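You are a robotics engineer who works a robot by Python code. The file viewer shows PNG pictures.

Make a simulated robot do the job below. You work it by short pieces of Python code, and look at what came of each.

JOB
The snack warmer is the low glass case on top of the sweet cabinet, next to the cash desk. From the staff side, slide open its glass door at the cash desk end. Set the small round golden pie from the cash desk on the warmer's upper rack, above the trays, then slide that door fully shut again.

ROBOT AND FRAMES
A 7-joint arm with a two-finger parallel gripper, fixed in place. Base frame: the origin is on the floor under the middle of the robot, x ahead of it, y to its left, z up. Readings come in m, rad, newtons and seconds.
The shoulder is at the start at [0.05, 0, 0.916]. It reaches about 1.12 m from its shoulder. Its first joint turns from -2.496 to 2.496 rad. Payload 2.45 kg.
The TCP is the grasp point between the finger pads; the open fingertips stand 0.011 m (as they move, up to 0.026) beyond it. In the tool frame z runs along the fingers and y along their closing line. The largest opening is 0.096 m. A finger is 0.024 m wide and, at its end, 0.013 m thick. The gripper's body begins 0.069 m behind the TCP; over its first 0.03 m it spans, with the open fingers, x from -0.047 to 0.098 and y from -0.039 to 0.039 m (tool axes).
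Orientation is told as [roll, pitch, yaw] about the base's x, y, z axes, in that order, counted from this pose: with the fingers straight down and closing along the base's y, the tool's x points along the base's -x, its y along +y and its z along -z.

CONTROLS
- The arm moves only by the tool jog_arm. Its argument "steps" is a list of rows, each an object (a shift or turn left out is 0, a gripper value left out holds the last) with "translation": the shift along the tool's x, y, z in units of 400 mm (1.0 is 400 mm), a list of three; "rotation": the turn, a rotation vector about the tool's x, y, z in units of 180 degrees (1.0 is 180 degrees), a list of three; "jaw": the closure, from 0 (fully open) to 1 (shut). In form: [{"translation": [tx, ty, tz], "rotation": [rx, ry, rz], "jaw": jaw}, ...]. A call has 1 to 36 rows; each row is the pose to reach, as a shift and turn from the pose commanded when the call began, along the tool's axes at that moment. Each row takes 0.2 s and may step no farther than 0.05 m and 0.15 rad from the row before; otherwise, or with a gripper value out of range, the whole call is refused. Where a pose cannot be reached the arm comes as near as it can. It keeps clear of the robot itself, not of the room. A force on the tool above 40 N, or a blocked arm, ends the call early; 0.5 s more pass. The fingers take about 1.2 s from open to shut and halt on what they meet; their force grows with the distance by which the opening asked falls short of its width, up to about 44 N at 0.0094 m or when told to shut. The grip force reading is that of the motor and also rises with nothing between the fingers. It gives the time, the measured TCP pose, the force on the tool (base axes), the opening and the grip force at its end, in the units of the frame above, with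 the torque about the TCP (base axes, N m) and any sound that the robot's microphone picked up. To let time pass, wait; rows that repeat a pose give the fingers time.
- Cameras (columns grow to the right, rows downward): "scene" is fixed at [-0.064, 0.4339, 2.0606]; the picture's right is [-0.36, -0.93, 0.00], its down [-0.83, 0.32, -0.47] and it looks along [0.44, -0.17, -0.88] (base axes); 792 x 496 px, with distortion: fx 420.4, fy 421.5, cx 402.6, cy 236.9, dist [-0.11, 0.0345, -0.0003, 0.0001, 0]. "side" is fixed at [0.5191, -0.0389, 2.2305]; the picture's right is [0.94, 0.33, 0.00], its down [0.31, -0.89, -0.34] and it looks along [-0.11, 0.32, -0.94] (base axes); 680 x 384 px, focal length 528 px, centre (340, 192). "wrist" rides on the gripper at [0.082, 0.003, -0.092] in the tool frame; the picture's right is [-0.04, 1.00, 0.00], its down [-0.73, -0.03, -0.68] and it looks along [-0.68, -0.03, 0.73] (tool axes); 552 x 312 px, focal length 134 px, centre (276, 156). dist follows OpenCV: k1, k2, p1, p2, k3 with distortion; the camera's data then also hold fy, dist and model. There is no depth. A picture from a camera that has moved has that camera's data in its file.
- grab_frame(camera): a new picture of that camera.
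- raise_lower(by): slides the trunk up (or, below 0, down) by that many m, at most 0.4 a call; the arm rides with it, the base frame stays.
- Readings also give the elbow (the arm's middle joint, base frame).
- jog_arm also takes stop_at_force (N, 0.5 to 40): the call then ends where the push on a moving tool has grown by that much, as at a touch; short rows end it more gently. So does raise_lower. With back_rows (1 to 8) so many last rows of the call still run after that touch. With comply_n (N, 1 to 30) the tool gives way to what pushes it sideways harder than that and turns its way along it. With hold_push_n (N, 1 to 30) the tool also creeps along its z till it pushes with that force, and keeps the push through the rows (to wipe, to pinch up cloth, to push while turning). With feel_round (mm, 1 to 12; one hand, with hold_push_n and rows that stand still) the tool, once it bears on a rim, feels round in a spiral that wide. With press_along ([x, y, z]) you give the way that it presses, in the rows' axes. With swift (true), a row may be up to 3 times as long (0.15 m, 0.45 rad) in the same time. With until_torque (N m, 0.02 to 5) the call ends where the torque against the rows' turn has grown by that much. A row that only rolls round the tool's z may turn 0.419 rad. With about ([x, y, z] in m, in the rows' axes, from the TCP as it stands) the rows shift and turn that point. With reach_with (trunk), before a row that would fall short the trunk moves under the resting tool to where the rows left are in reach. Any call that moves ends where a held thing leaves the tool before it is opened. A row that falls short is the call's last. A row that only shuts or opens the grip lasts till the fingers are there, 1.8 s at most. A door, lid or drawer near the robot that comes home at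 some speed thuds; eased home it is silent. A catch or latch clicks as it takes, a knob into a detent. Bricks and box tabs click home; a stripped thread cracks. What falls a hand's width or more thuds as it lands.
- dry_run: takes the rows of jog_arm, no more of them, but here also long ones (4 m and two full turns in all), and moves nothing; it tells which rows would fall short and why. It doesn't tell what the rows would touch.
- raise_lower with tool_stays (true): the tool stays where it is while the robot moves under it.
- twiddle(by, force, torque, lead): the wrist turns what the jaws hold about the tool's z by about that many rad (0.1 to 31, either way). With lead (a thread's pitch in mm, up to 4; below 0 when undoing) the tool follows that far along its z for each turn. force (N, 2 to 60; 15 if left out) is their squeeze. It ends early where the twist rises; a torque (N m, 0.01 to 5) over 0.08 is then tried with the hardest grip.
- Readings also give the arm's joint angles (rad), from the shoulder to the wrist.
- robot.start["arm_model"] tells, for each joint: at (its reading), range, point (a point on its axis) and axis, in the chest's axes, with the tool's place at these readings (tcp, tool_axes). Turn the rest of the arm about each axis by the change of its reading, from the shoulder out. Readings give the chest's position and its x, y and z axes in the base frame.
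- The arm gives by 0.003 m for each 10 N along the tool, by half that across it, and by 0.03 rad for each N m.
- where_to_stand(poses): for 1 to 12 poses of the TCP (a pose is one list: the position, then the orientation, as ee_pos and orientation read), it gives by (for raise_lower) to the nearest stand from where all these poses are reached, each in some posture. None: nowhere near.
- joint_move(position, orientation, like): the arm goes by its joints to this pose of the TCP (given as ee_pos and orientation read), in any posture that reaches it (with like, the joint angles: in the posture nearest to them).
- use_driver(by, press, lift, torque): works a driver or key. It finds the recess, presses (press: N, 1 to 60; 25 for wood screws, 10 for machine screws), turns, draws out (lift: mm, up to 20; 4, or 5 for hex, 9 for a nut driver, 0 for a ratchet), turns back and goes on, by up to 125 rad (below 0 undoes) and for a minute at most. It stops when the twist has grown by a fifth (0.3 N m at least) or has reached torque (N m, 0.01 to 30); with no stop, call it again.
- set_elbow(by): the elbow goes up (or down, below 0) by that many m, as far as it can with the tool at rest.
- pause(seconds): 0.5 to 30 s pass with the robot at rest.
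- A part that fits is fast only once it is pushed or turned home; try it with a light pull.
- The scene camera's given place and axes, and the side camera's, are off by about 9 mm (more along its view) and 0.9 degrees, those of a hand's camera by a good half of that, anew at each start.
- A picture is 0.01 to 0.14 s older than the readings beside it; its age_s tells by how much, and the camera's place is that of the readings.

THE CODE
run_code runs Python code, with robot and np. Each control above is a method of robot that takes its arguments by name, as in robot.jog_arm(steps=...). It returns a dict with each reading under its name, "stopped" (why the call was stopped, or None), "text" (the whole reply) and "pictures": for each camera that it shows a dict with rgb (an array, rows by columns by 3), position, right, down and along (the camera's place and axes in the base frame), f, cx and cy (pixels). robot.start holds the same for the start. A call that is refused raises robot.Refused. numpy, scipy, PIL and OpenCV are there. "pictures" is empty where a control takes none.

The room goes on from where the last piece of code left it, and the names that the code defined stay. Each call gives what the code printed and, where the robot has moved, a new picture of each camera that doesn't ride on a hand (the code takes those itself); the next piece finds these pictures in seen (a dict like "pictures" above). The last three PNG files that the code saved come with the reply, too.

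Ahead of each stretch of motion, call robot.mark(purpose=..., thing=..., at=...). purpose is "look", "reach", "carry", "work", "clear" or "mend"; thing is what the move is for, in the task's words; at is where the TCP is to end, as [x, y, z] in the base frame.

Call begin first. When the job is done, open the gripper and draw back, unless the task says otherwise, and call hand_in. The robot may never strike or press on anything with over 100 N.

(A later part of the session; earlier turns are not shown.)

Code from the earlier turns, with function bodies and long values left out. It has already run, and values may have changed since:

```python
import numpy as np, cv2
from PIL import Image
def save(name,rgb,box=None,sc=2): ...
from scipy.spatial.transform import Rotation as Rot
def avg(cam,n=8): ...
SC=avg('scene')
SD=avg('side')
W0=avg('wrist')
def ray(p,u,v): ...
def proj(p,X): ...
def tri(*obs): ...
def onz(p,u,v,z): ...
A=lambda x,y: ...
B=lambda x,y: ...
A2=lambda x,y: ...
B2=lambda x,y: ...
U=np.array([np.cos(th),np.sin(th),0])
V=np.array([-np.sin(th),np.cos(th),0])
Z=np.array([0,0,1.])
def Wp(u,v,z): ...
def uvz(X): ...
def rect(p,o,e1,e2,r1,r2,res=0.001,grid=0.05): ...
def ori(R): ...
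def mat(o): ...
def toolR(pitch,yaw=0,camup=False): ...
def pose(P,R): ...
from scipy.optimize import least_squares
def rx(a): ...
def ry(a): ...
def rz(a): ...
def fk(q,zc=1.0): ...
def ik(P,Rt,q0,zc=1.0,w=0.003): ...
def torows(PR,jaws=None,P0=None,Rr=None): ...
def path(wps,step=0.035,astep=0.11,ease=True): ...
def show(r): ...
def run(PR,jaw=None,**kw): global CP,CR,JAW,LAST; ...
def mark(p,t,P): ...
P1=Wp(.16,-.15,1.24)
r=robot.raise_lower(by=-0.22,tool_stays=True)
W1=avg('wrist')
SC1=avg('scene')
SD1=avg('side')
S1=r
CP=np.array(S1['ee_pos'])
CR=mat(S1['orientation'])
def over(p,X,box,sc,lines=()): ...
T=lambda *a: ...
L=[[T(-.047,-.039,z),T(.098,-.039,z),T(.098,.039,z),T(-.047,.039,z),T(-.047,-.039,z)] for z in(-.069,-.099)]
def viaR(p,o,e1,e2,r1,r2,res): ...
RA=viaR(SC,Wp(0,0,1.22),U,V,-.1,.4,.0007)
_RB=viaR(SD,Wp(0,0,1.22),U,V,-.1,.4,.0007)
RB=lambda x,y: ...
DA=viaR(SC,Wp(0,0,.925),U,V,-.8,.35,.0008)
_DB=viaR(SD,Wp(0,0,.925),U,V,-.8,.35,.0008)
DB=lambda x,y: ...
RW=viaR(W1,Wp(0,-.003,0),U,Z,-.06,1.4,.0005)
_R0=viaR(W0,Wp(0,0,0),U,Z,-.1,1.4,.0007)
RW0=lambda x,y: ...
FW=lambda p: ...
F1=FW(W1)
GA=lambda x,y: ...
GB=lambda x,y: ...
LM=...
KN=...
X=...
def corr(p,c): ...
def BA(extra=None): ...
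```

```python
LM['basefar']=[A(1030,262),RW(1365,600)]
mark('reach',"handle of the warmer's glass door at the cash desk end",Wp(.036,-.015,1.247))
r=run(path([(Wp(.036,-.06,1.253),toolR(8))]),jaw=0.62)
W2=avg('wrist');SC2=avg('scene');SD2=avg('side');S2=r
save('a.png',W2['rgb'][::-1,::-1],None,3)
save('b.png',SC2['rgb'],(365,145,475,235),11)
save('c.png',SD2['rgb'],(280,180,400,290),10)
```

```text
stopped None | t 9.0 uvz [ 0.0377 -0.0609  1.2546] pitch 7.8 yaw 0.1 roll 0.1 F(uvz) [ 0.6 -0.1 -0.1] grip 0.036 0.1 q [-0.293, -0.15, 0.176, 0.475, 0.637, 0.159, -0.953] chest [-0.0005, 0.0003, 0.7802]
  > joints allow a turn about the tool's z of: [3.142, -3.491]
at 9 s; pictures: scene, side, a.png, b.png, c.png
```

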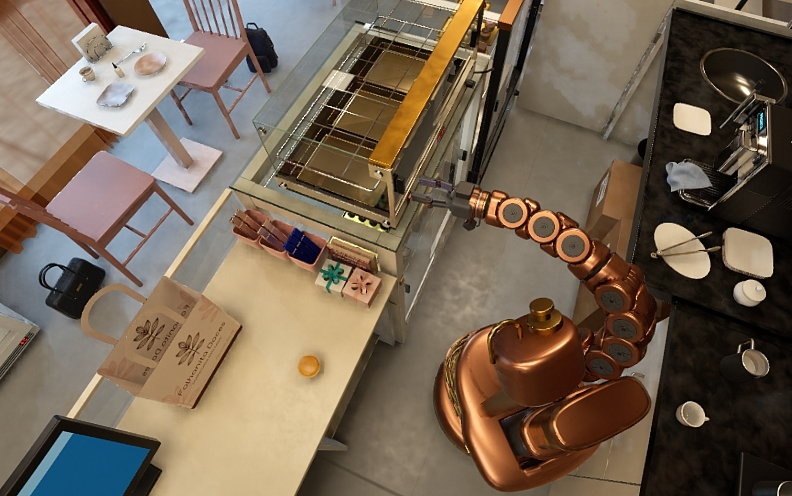

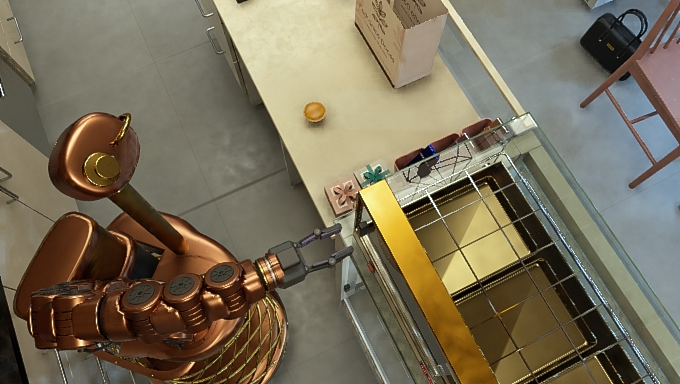

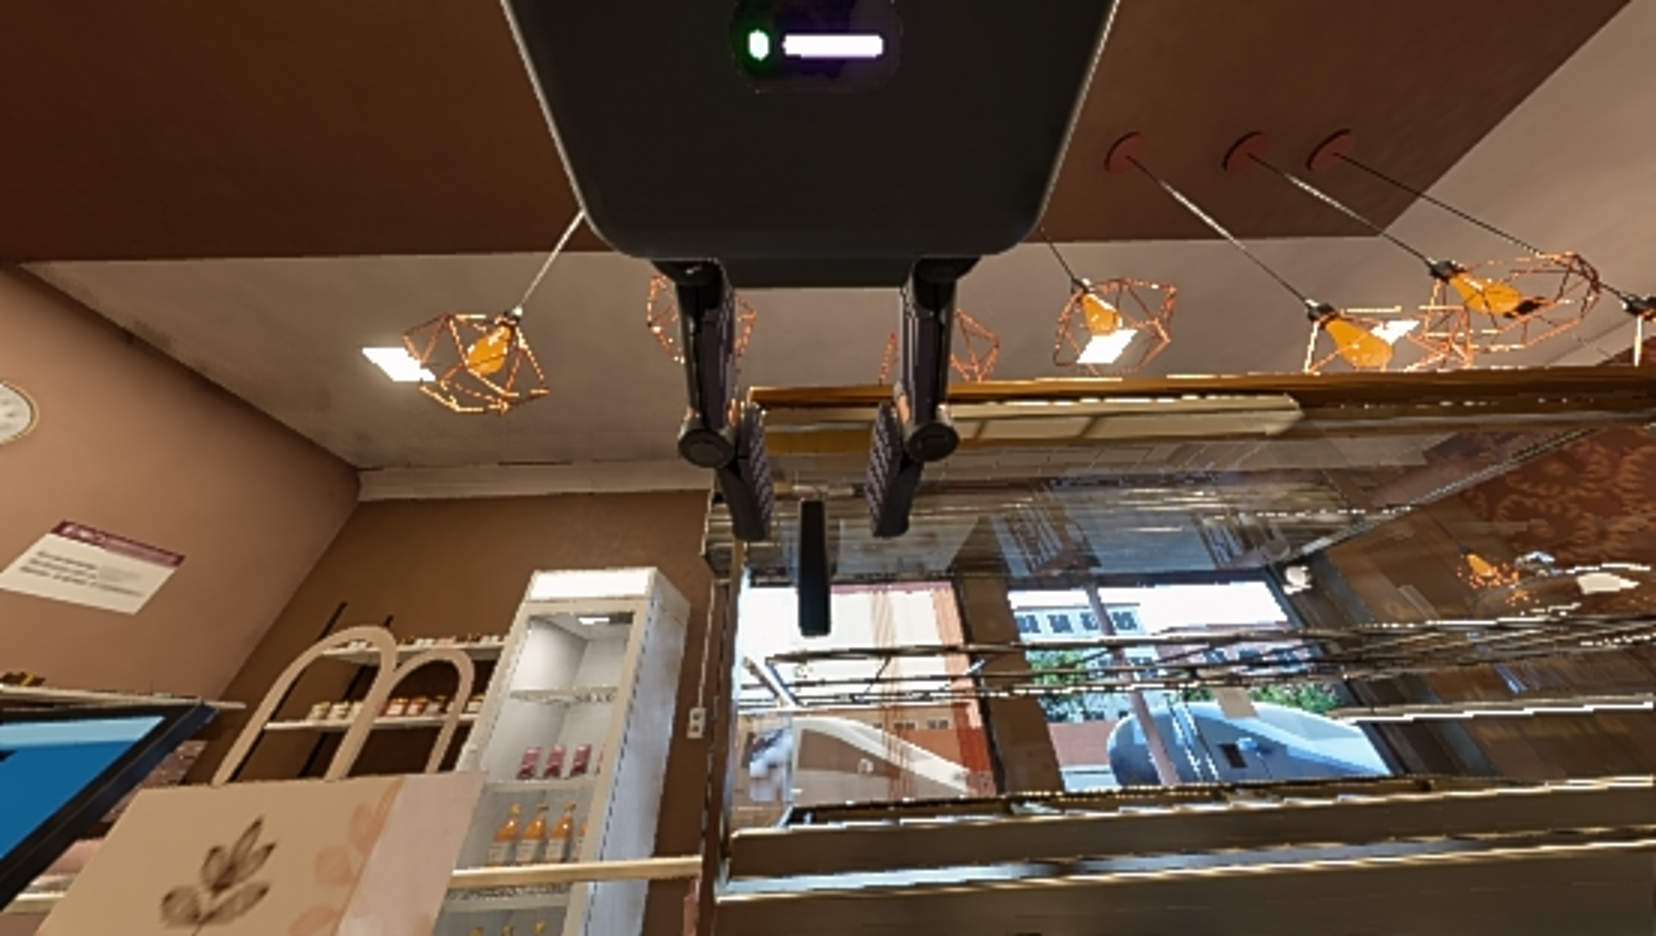

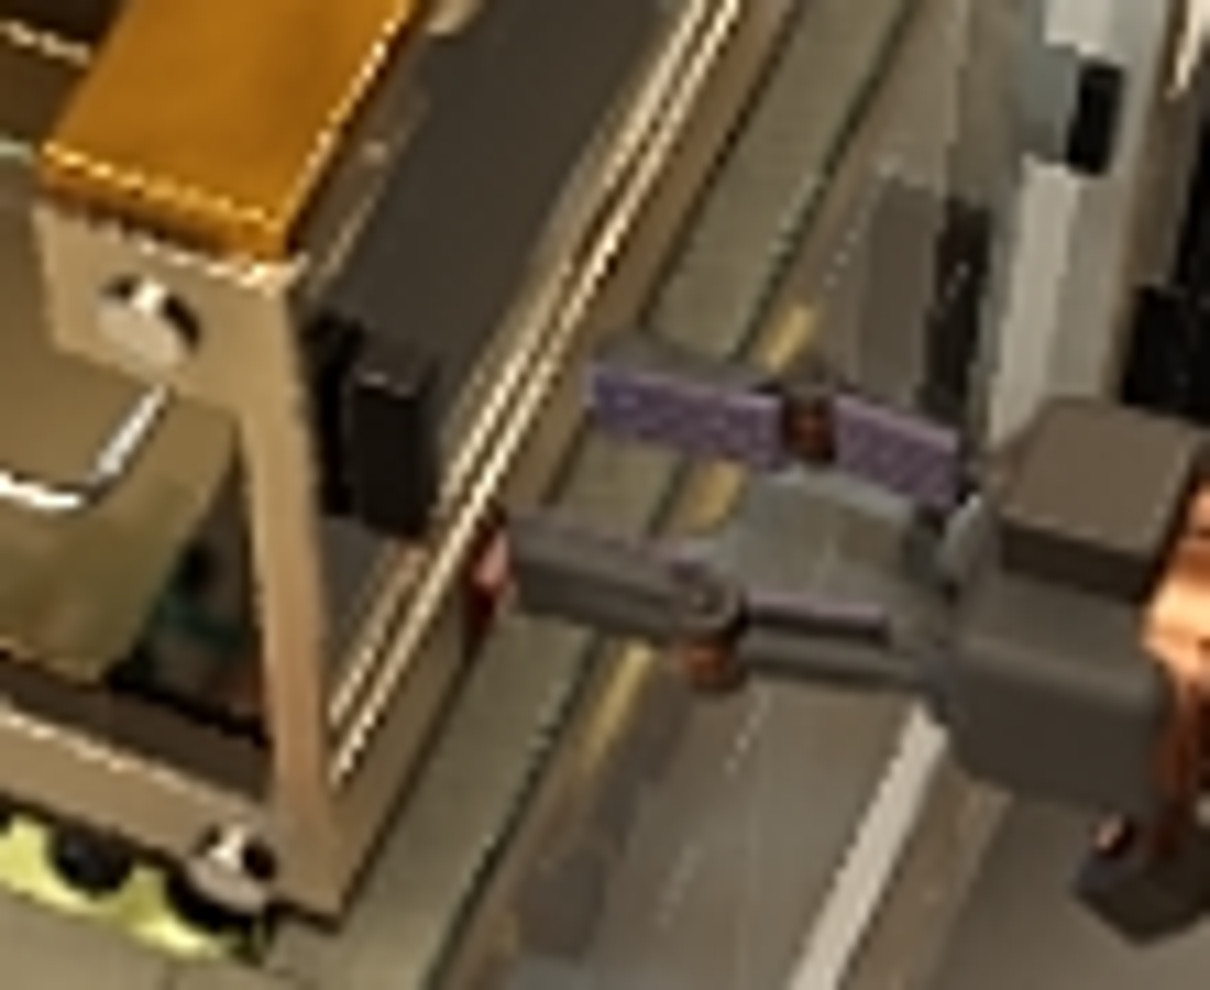

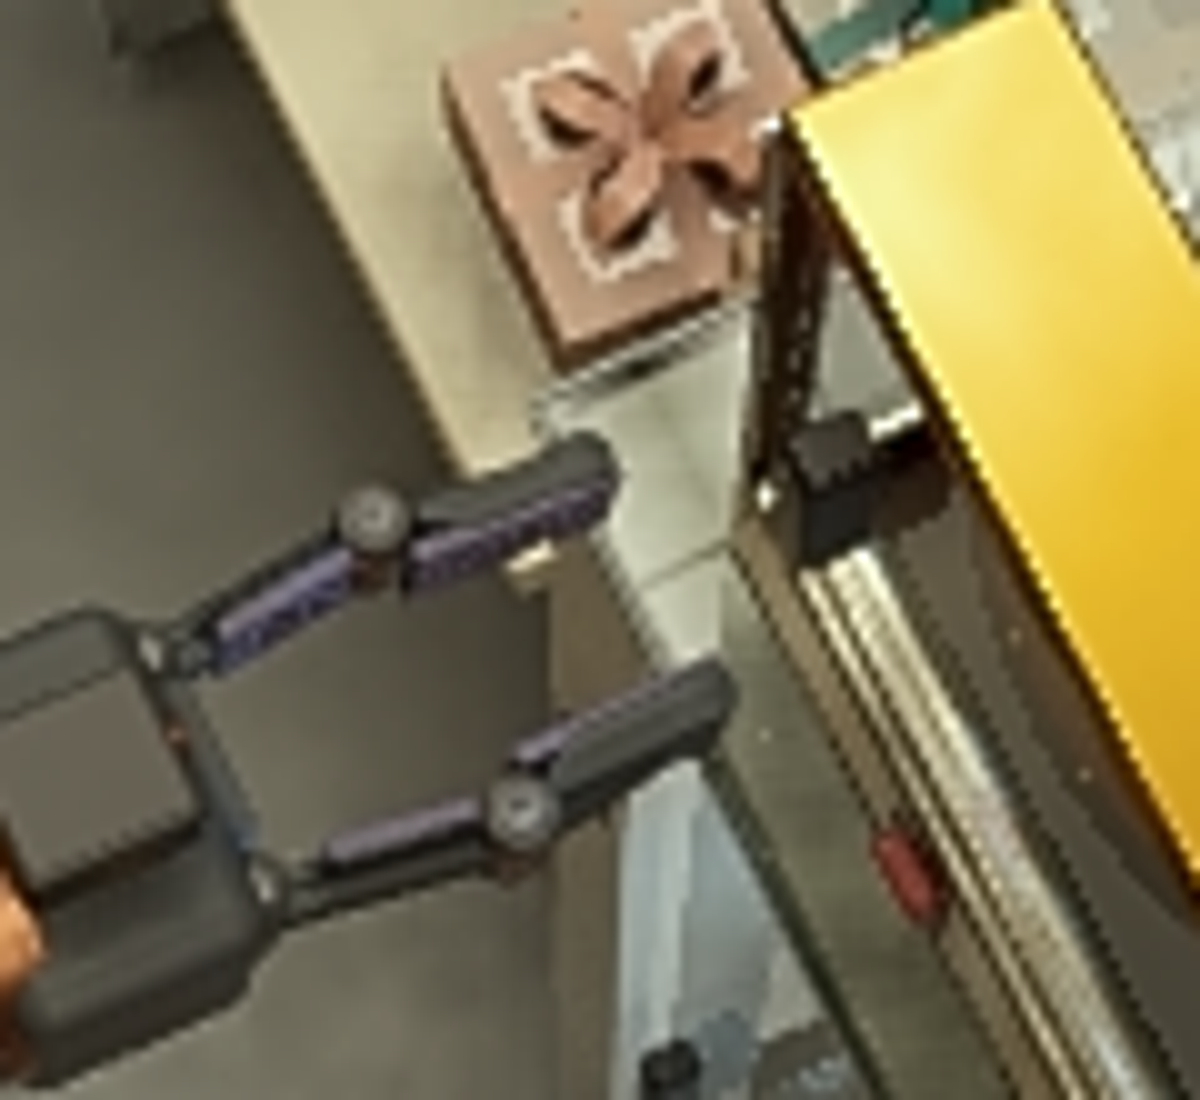

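```python
F2=FW(W2);HA=lambda x,y:(SC,365+x/11-.5,145+y/11-.5);HB=lambda x,y:(SD,280+x/10-.5,180+y/10-.5)
def TT(r):
    P=np.array(r['ee_pos']);R=mat(r['orientation']);return lambda *a:P+R@np.array(a)
T1=TT(S1);T2=TT(S2);T0=TT(robot.start)
LM['gold1'].append(F2(750,387));LM['htop']=LM['htop'][:2]
LM['hbf']=[F2(815,631),RW(189,362),HB(803,560),HA(432,520)]
LM['htf']=[F2(812,502),RW(190,252),HB(800,462),HA(428,362)]
LM['doortop']=[F2(1297,398),RW(756,126)]
LM['bagtop']=[F2(133,790),F1(238,650)]
LM['cool']=[F2(533,571),F1(526,466)]
LM.pop('basefar',None);LM['basefar']=[A(1020,262),RW(1365,600)]
KN=KN[:4]+[(T2(-.012,.0245,.018),HB(585,462)),(T2(-.012,-.0245,.018),HB(707,688)),(T2(-.012,.0245,.018),HA(530,530)),(T2(-.012,-.0245,.018),HA(622,355)),
 (T2(.012,.0245,.0235),F2(752,541)),(T2(.012,-.0245,.0235),F2(888,537)),(T1(.012,.0375,.02),F1(711,536)),(T1(.012,-.0375,.02),F1(928,529))]
for X,o in KN:print(proj(o[0],X)[0],np.round(o[1:],1))
CAL,XX=BA()
for X,o in KN:print((proj(corr(o[0],CAL),X)[0]-o[1:]).round(1))
def ct(*obs):
    X,e=tri(*[(corr(p,CAL),u,v) for p,u,v in obs]);return uvz(X),e
print('tip',ct(HB(585,462),HA(530,530)),ct(HB(707,688),HA(622,355)),uvz(T2(-.012,.0245,.018)))
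print('handle at glass',ct(HB(862,435),HA(365,352)))
save('a.png',np.vstack([rect(corr(p,CAL),Wp(0,0.008,0),U,Z,(-.06,.72),(1.1,1.4),0.0005) for p in (W1,W2)]),None,1)
```

```text
[321.7755 296.515 ] [319.3 300.2]
[339.7315 333.9978] [338.2 338.2]
[461.4341 176.9631] [465.4 173.9]
[471.6663 154.2495] [475.9 150.9]
[339.9498 223.6781] [338.  225.7]
[351.5512 246.1322] [350.2 248.3]
[409.1164 194.3514] [412.7 192.7]
[417.4127 178.1676] [421.  176.8]
[299.1996 130.6784] [300.8 131.2]
[249.5908 132.3523] [255.5 132.5]
[315.7443 128.6455] [314.5 132.8]
[238.0365 131.3229] [242.2 135.2]
cost 32.435773551715954 [[-0.0003  0.0006 -0.0093 -0.0054 -0.0123  0.0143]
 [-0.0032 -0.004   0.0174 -0.0009  0.0077 -0.0004]
 [-0.0038  0.0006 -0.0092  0.005   0.0058 -0.0059]] 1.0261175139712869e-19
gold1 [-0.0025  0.0062  1.3608] [0.3, 0.3, 0.8, 0.6]
gold2 [-0.003   0.056   1.3606] [0.4, 0.2]
glassc [-0.0021  0.3567  1.356 ] [0.8, 0.5]
cab [-0.0549 -0.0202  1.0713] [0.1, 1.0, 0.3]
sw [0.087  0.0002 1.1168] [0.1, 0.2, 0.2]
disp [ 0.3235 -0.      1.1181] [0.8, 0.2, 0.3, 1.1]
x11 [0.0778 0.1566 1.2163] [0.5, 0.4]
x21 [0.1469 0.1559 1.2159] [0.1, 0.1]
x31 [0.2168 0.1554 1.2158] [0.4, 0.2]
x41 [0.2863 0.1552 1.2159] [0.3, 0.2]
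x22 [0.1478 0.2504 1.2159] [0.1, 0.1]
x42 [0.2867 0.2496 1.216 ] [0.1, 0.1]
x62 [0.4262 0.249  1.2159] [0.2, 0.1]
pie [-0.398   0.0924  0.923 ] [0.2, 0.2]
desk [-0.0617 -0.0211  0.898 ] [0.1, 0.1]
bag1 [-0.3749  0.3309  0.8986] [0.2, 0.3, 0.1]
bag2 [-0.6293  0.3325  0.8973] [0.1, 0.3, 0.4]
htop [0.0336 0.0001 1.2744] [0.1, 0.1]
basec [-0.0004  0.0043  1.0897] [0.2, 0.9, 0.6]
knob [ 0.5591 -0.0233  1.1183] [0.1, 0.1]
hbf [ 0.0345 -0.0061  1.2147] [0.5, 0.2, 1.6, 0.3]
htf [ 0.0338 -0.0059  1.2718] [0.2, 0.5, 0.4, 1.1]
doortop [0.3311 0.0083 1.3436] [0.1, 0.1]
bagtop [-0.575   0.2881  1.166 ] [0.1, 0.2]
cool [-1.3048  1.6624  1.8912] [0.1, 0.1]
basefar [0.6751 0.0168 1.0896] [2.8, 0.4]
[-0.2 -0. ]
[-0.7  0.2]
[-0.   0.2]
[-0.6  0.4]
[-0.4  0.2]
[-0.8  0.5]
[ 1.  -0.6]
[ 0.7 -0.9]
[-0.3  1.5]
[-1.3  1.4]
[ 1.5 -1.9]
[ 1.3 -2.3]
tip (array([ 0.0124, -0.0398,  1.2615]), [0.0005, 0.0005]) (array([ 0.0614, -0.0397,  1.2609]), [0.0004, 0.0004]) [ 0.0132 -0.0415  1.2641]
handle at glass (array([0.0336, 0.0069, 1.2726]), [0.0002, 0.0002])
at 9 s; pictures: a.png
```

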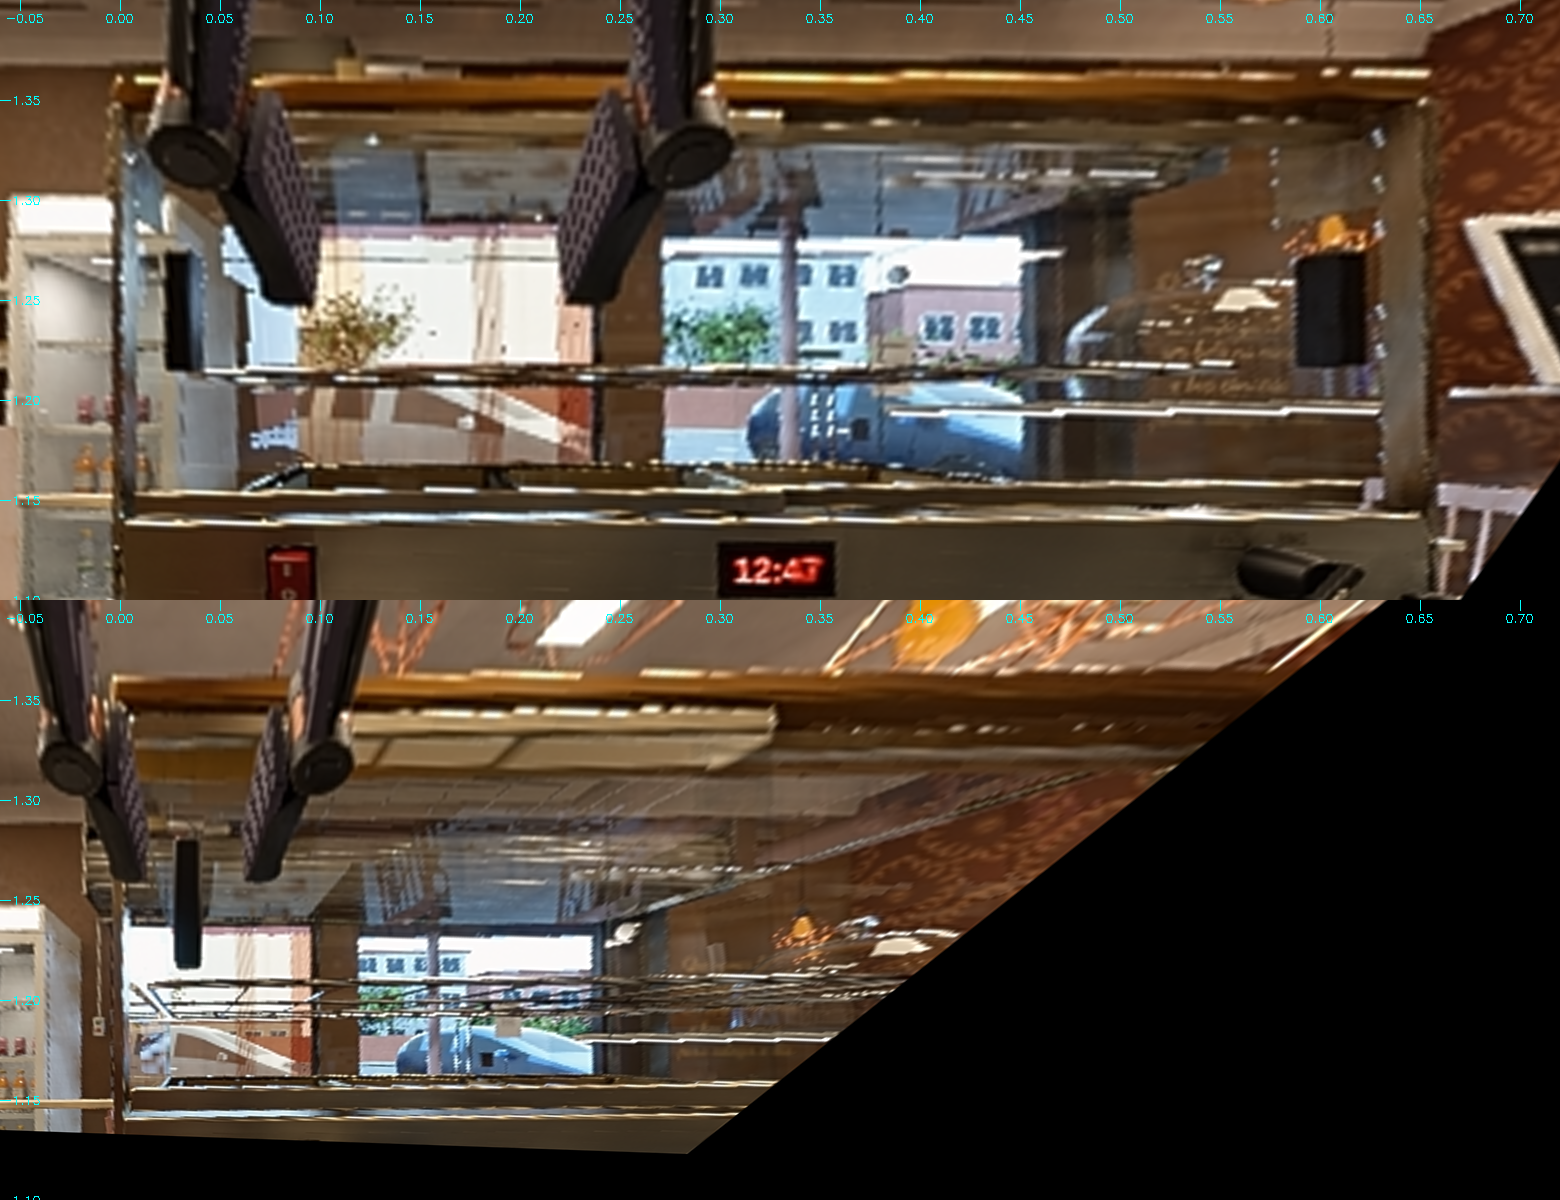

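```python
Ph=Wp(.0335,-.0228,1.245)
mark('reach',"handle of the warmer's glass door at the cash desk end",Ph)
r=run(path([(Ph,toolR(5))],step=0.01,ease=False),jaw=0.70,stop_at_force=4)
if not r['stopped']:
    r=run([(CP,CR)],jaw=0.96)
W3=avg('wrist',4);SC3=avg('scene',4);SD3=avg('side',4);S3=r
save('a.png',W3['rgb'][::-1,::-1],None,3)
save('b.png',SC3['rgb'],(365,145,475,235),8)
save('c.png',SD3['rgb'],(280,180,400,290),8)
```

```text
stopped None | t 11.0 uvz [ 0.0361 -0.0234  1.2456] pitch 5.1 yaw -0.3 roll 0.1 F(uvz) [-0.7 -0.8  0.8] grip 0.0289 0.1 q [-0.415, -0.133, 0.201, 0.483, 0.63, 0.094, -1.002] chest [-0.0005, 0.0002, 0.7802]
  > joints allow a turn about the tool's z of: [4.363, -3.491]
stopped None | t 11.9 uvz [ 0.0357 -0.0231  1.2457] pitch 5.1 yaw -0.2 roll 0.1 F(uvz) [-0.4  0.2  0.1] grip 0.0137 38.6 q [-0.417, -0.133, 0.201, 0.482, 0.63, 0.094, -1.002] chest [-0.0005, 0.0003, 0.7802]
  > mean force: [0.05, 0.22, 0.15]
  > joints allow a turn about the tool's z of: [4.363, -3.491]
at 12 s; pictures: scene, side, a.png, b.png, c.png
```

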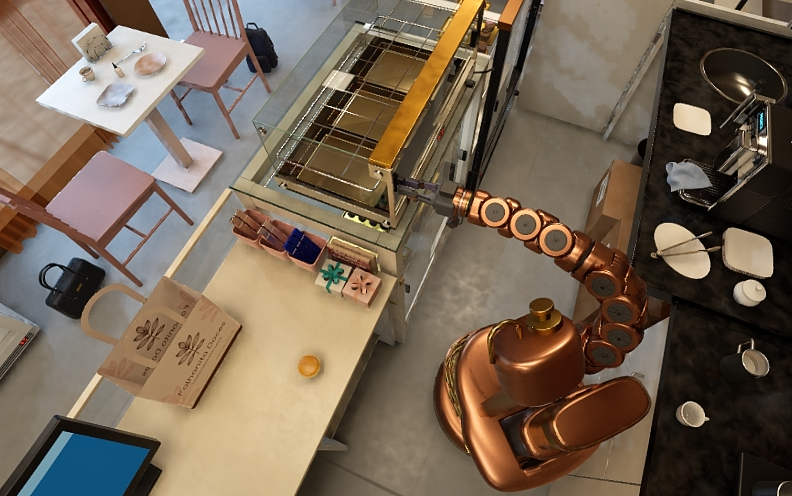

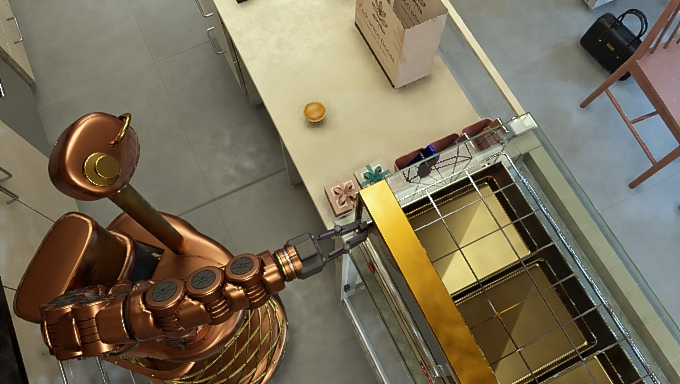

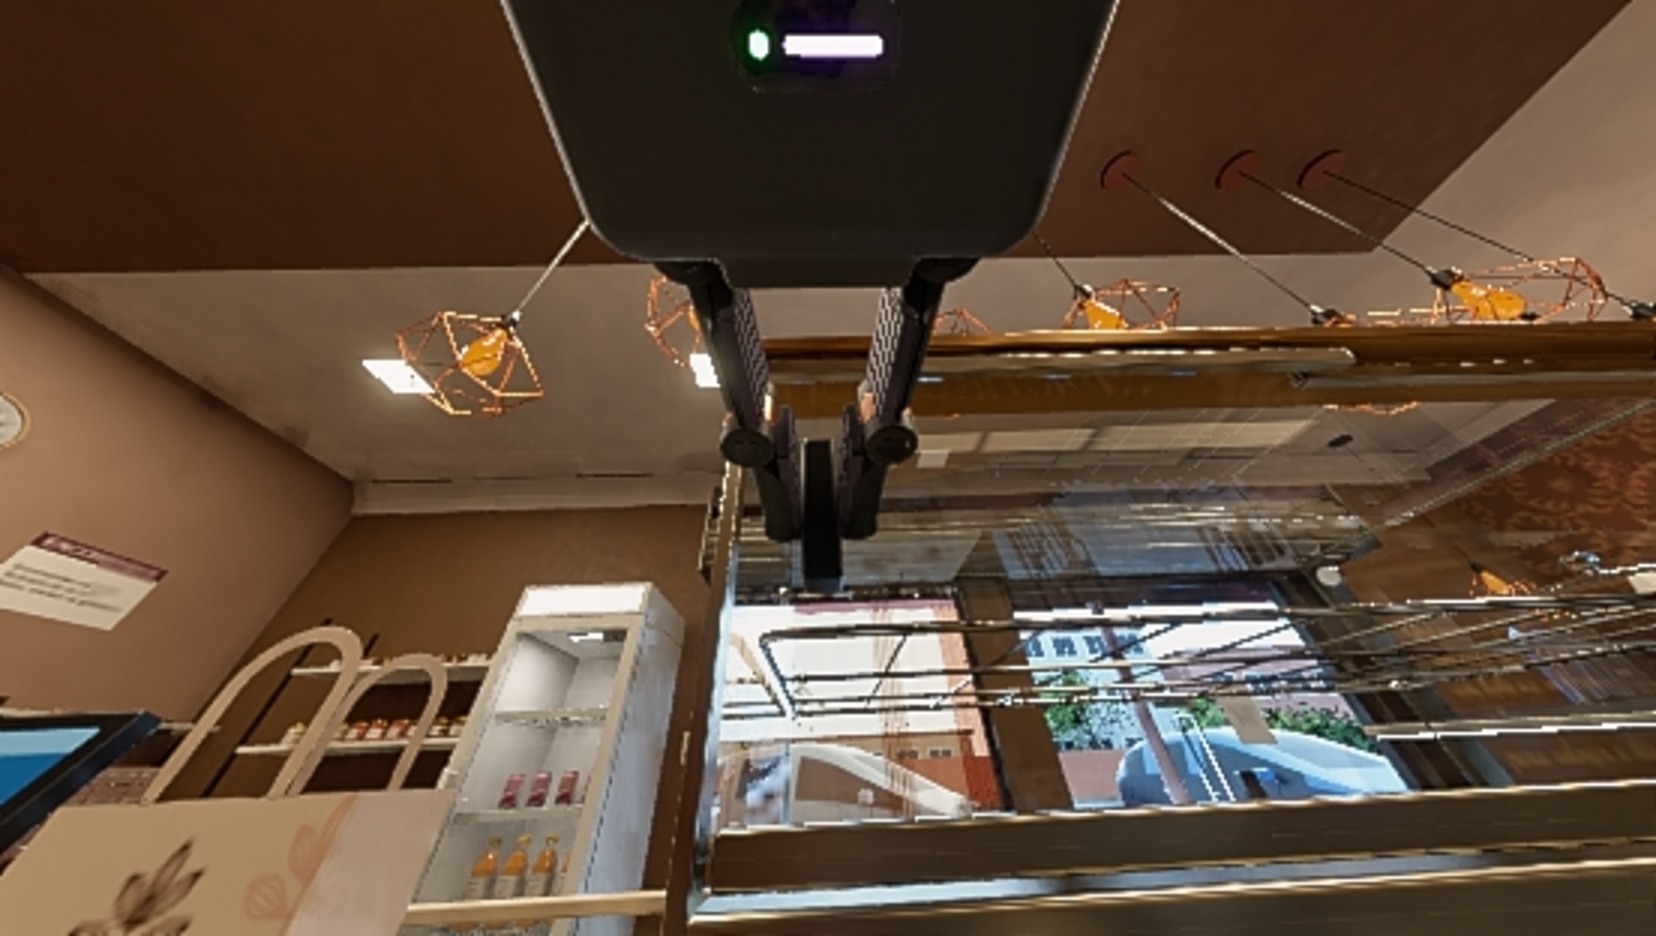

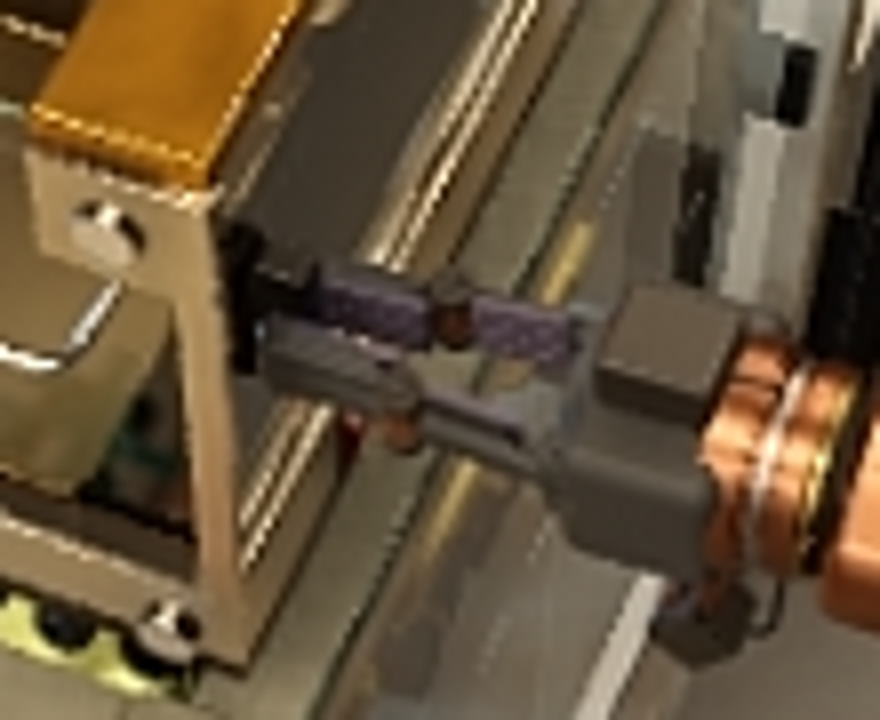

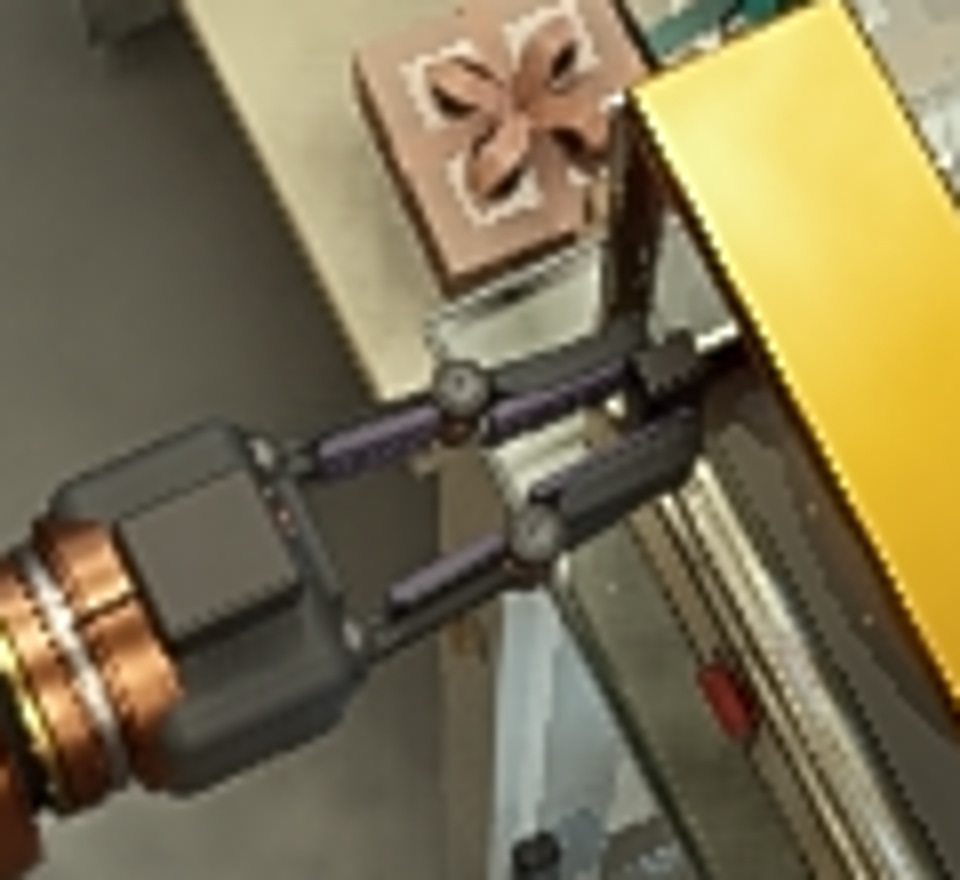

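```python
Po=Wp(.0335+.25,-.0238,1.245)
mark('work',"warmer's glass door at the cash desk end",Po)
r=run(path([(Po,toolR(5))],step=0.016))
W4=avg('wrist');SC4=avg('scene');SD4=avg('side');S4=r
save('a.png',W4['rgb'][::-1,::-1],None,3)
save('b.png',SD4['rgb'],(300,170,520,384),5)
```

```text
stopped None | t 15.7 uvz [ 0.2864 -0.0248  1.2454] pitch 5.6 yaw 0.3 roll 0.1 F(uvz) [-1.  -1.1  1.3] grip 0.0137 41.3 q [-0.227, 0.026, 0.356, 0.291, 0.518, 0.298, -1.19] chest [-0.0006, 0.0002, 0.7806]
  > joints allow a turn about the tool's z of: [4.363, -2.094]
at 16 s; pictures: scene, side, a.png, b.png
```

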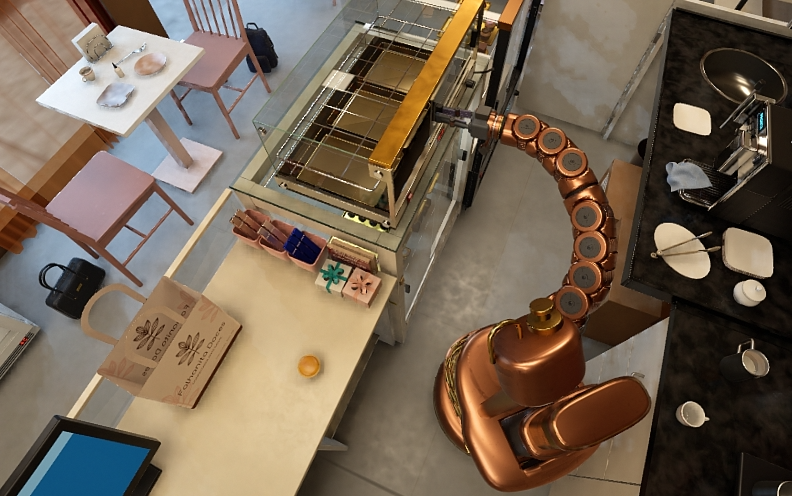

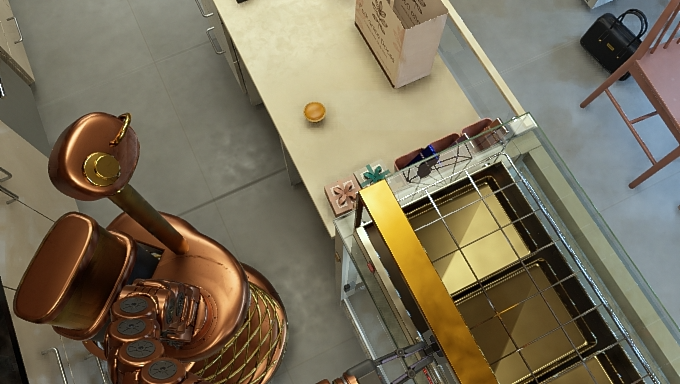

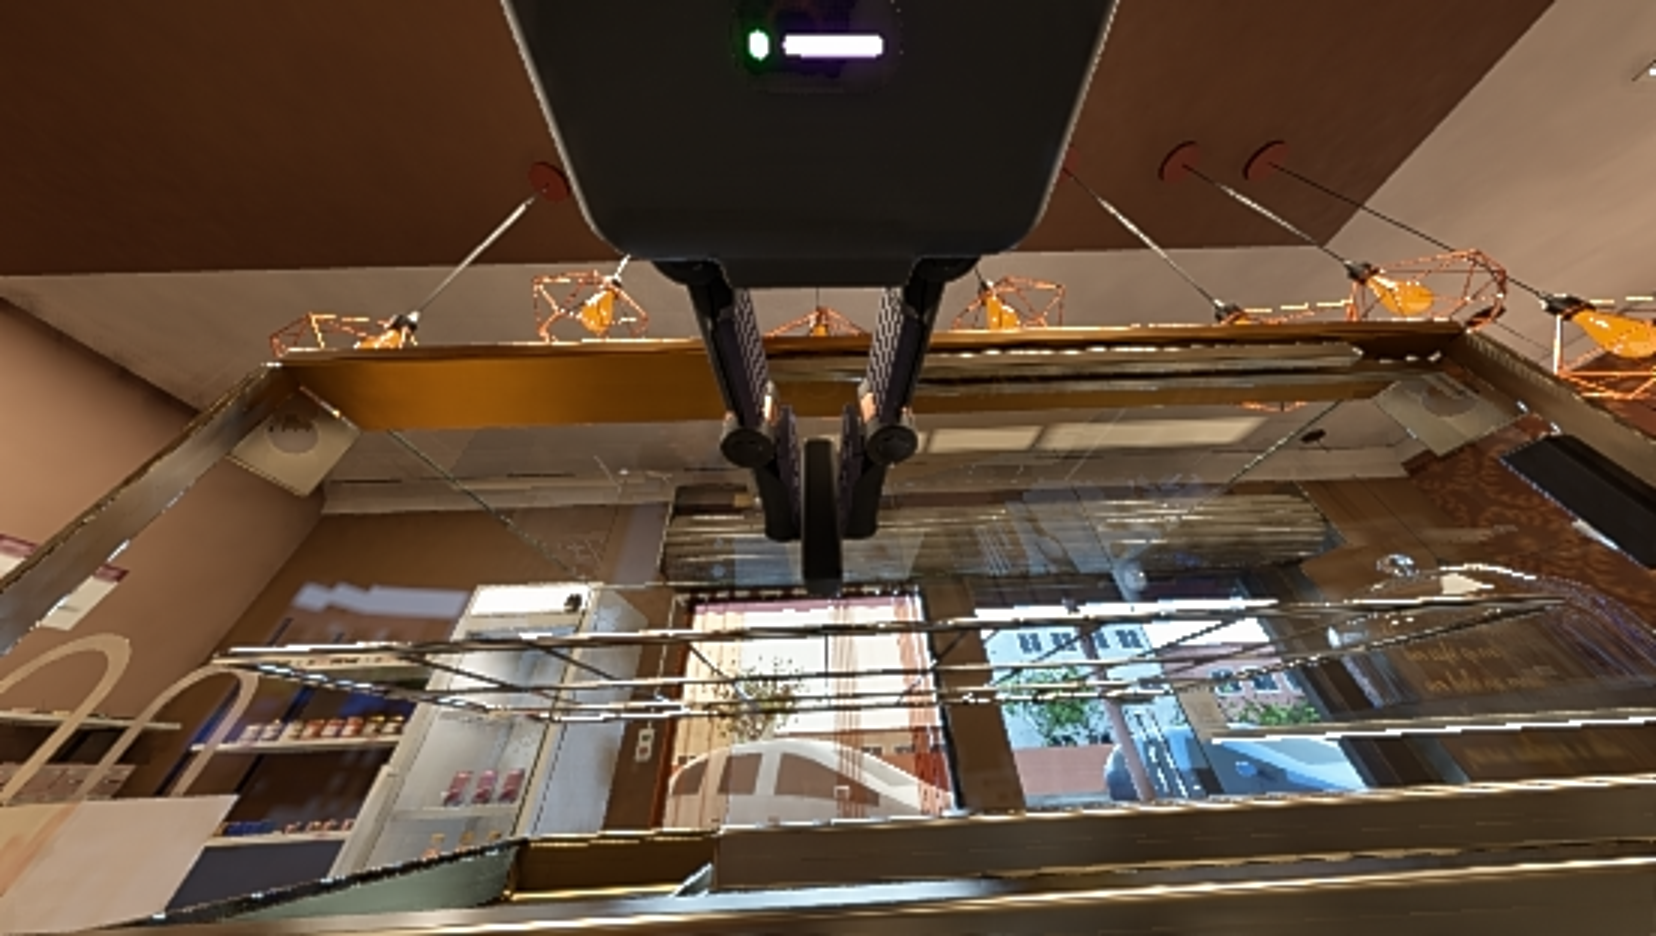

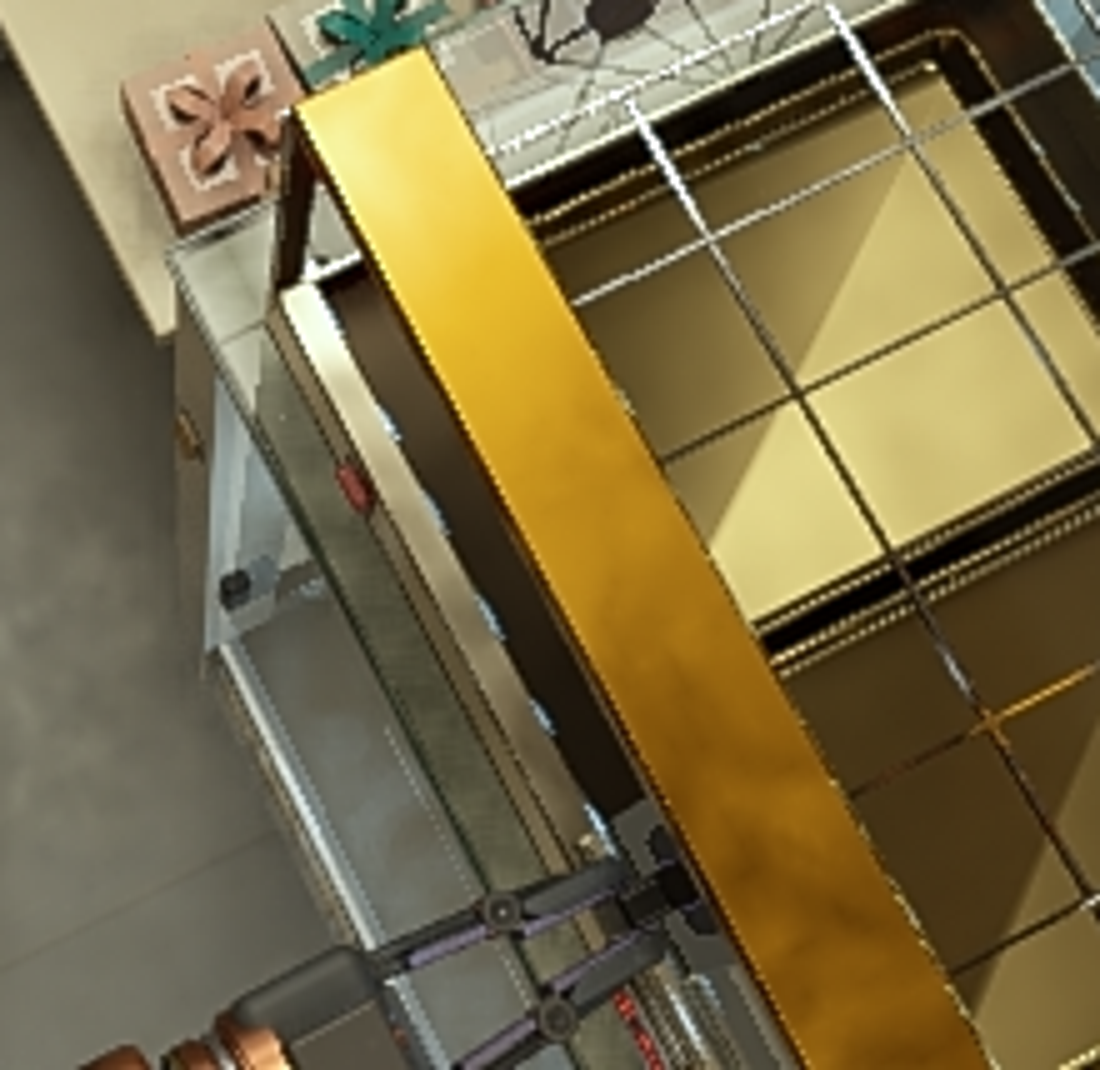

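```python
F3=FW(W3);F4=FW(W4);T3=TT(S3);T4=TT(S4)
def onplane(o,P,n):
    a,d=ray(corr(o[0],CAL),o[1],o[2]);return a+d*((P-a)@n)/(d@n)
print('gold underside back',uvz(onplane(F4(560,425),Wp(0,.0555,0),V)),'front',uvz(onplane(F4(560,356),Wp(0,.0055,0),V)))
print('front wire',uvz(onplane(RA(200,496),Wp(0,0,1.216),Z)),uvz(onplane(F4(690,635),Wp(0,.0625,0),V)),uvz(onplane(F4(530,641),Wp(0,.0625,0),V)))
for (p,r,pts) in [(SC,S1,[GA(714,622),GA(788,671),GA(850,620),GA(858,560),GA(815,528),GA(748,545),GA(775,585)]),(SC,S2,[HA(1075,890),HA(1145,943),HA(1100,825)])]:
    R=mat(r['orientation']);P=np.array(r['ee_pos'])
    for o in pts:print([ (R.T@(onplane(o,P+R[:,1]*y,R[:,1])-P)).round(3) for y in (.015,-.009)])
wp=W1;cen=wp['position']
def cube(wp,w=.012,h=.012,d0=.002,d1=.024):
    c=lambda a,b,d:wp['position']+wp['right']*a*w+wp['down']*b*h-wp['along']*d
    q=[(-1,-1),(1,-1),(1,1),(-1,1),(-1,-1)]
    return [[c(a,b,d) for a,b in q] for d in (d0,d1)]+[[c(a,b,d0),c(a,b,d1)] for a,b in q]
ims=[]
for p,wp,box in [(SC1,W1,(508,176,548,208)),(SC2,W2,(450,206,490,238)),(SC3,W3,(433,203,473,235))]:
    ims.append(np.vstack([over(corr(p,CAL),[wp['position']],box,13,cube(wp)),over(corr(p,CAL),[],box,13)]))
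save('a.png',np.hstack(ims),None,1)
save('b.png',W4['rgb'][::-1,::-1],(60,185,300,255),6)
```

```text
gold underside back [0.124  0.0555 1.3453] front [0.1491 0.0055 1.3482]
front wire [0.0334 0.0628 1.216 ] [0.2247 0.0625 1.2181] [0.1526 0.0625 1.2179]
[array([ 0.085,  0.015, -0.094]), array([ 0.116, -0.009, -0.082])]
[array([ 0.101,  0.015, -0.109]), array([ 0.133, -0.009, -0.097])]
[array([ 0.081,  0.015, -0.126]), array([ 0.112, -0.009, -0.115])]
[array([ 0.06 ,  0.015, -0.131]), array([ 0.09 , -0.009, -0.12 ])]
[array([ 0.05 ,  0.015, -0.124]), array([ 0.08 , -0.009, -0.112])]
[array([ 0.057,  0.015, -0.107]), array([ 0.087, -0.009, -0.095])]
[array([ 0.071,  0.015, -0.111]), array([ 0.101, -0.009, -0.099])]
[array([ 0.09 ,  0.015, -0.093]), array([ 0.131, -0.009, -0.084])]
[array([ 0.104,  0.015, -0.109]), array([ 0.146, -0.009, -0.1  ])]
[array([ 0.061,  0.015, -0.099]), array([ 0.101, -0.009, -0.09 ])]
at 16 s; pictures: a.png, b.png
```

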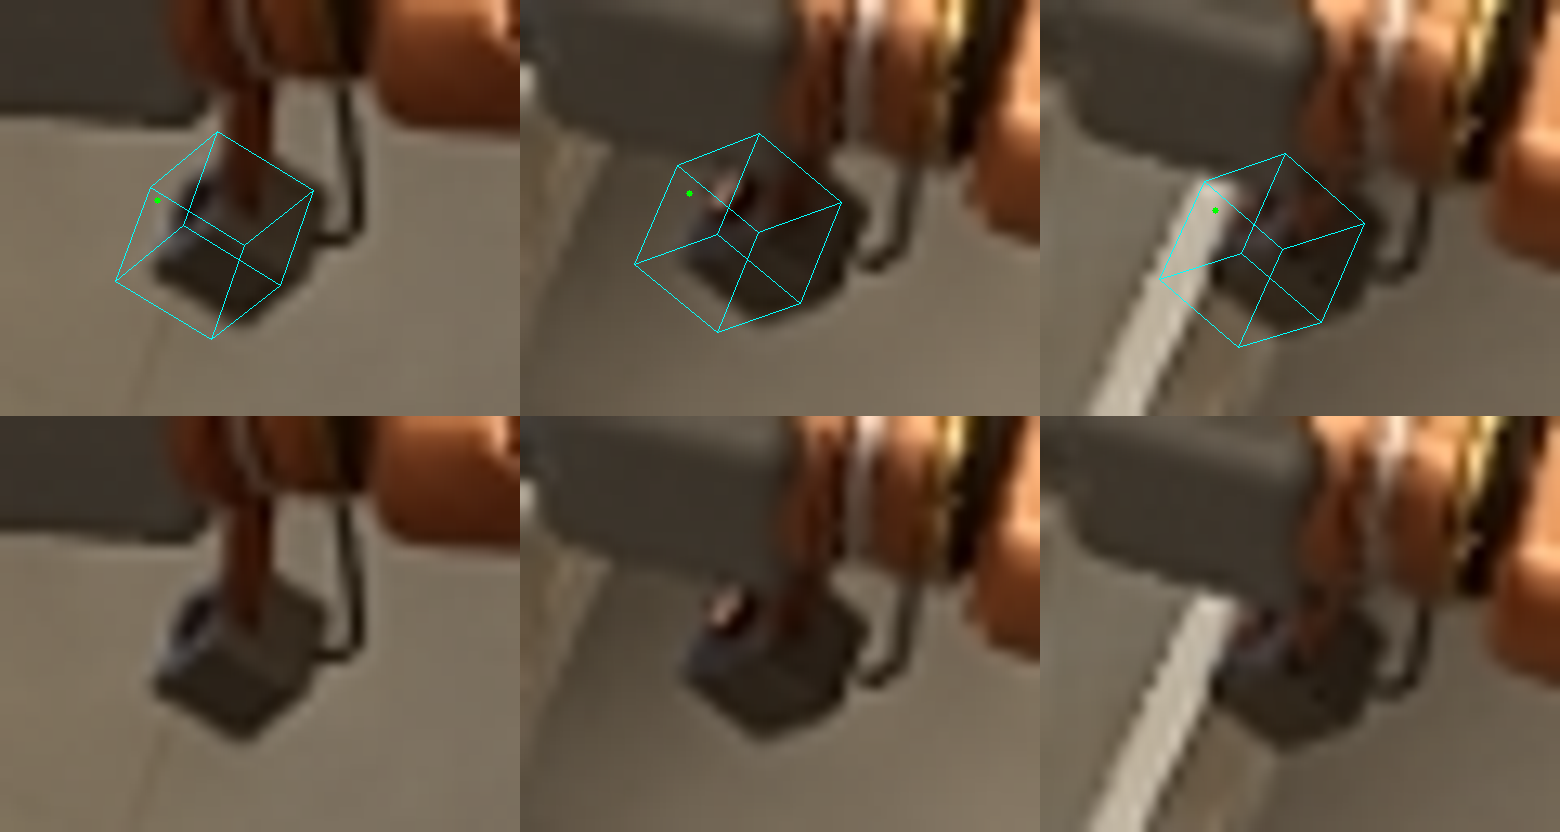

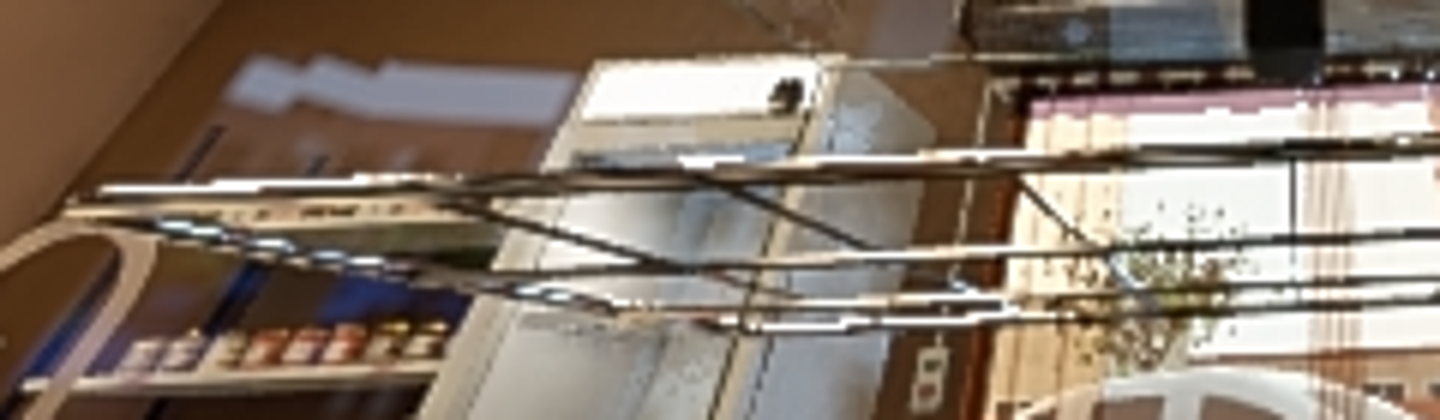

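```python
PG=Wp(-.398,.085,.919)
for wps in ([(Wp(.28,-.065,1.245),toolR(7)),(Wp(-.08,-.06,1.17),toolR(16,15)),(Wp(-.30,-.0,1.07),toolR(20,10)),(Wp(-.398,.02,1.0),toolR(20)),(PG,toolR(16))],
            [(Wp(.28,-.065,1.245),toolR(7)),(Wp(-.08,-.06,1.17),toolR(16,40)),(Wp(-.30,-.0,1.07),toolR(20,30)),(Wp(-.398,.04,1.0),toolR(20,20)),(PG,toolR(16,10))]):
    PR=path(wps);print(len(PR),robot.dry_run(steps=torows(PR))['text'])
for yaw in (0,10,20,30,45):
    print(yaw,[robot.where_to_stand(poses=[pose(P,toolR(16,yaw))])['text'] for P in (PG,Wp(-.398,.02,.93),Wp(-.398,.02,1.0),Wp(-.3,0,1.07),Wp(-.2,-.02,1.12),Wp(-.08,-.06,1.17))])
print('mast top',ct((SC,595,246),(SD,27,101)),ct((SC,541,305),(SD,99,168)))
for z in (.6,.65,.7,.75):print(z,onz(corr(SD,CAL),183,247,z),onz(corr(SD,CAL),160,226,z+.22))
```

```text
27 would fall short: row 20 (row 20: the arm would meet the robot's body; short by 0.012 m and 0.0 rad; another posture of the arm reaches the last pose; with reach_with the robot looks for a place from which the rows are in reach)
27 every row is in reach
0 ['by: -0.1', 'by: 0.0', 'by: 0.0', 'by: 0.0', 'by: 0.0', 'by: 0.0']
10 ['by: 0.0', 'by: 0.0', 'by: 0.1', 'by: 0.0', 'by: 0.0', 'by: 0.0']
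20 ['by: 0.0', 'by: 0.0', 'by: 0.0', 'by: 0.0', 'by: 0.0', 'by: 0.0']
30 ['by: 0.0', 'by: 0.0', 'by: 0.0', 'by: 0.0', 'by: 0.0', 'by: 0.0']
45 ['by: 0.0', 'by: 0.0', 'by: 0.0', 'by: 0.0', 'by: 0.0', 'by: 0.0']
mast top (array([-0.2035, -0.3597,  1.6381]), [0.0032, 0.0032]) (array([-0.2041, -0.3588,  1.4231]), [0.006, 0.006])
0.6 [-0.0707  0.1906  0.6   ] [-0.0755  0.1937  0.82  ]
0.65 [-0.0526  0.1837  0.65  ] [-0.0544  0.1856  0.87  ]
0.7 [-0.0345  0.1769  0.7   ] [-0.0333  0.1776  0.92  ]
0.75 [-0.0165  0.17    0.75  ] [-0.0122  0.1695  0.97  ]
at 16 s; pictures: scene, side
```

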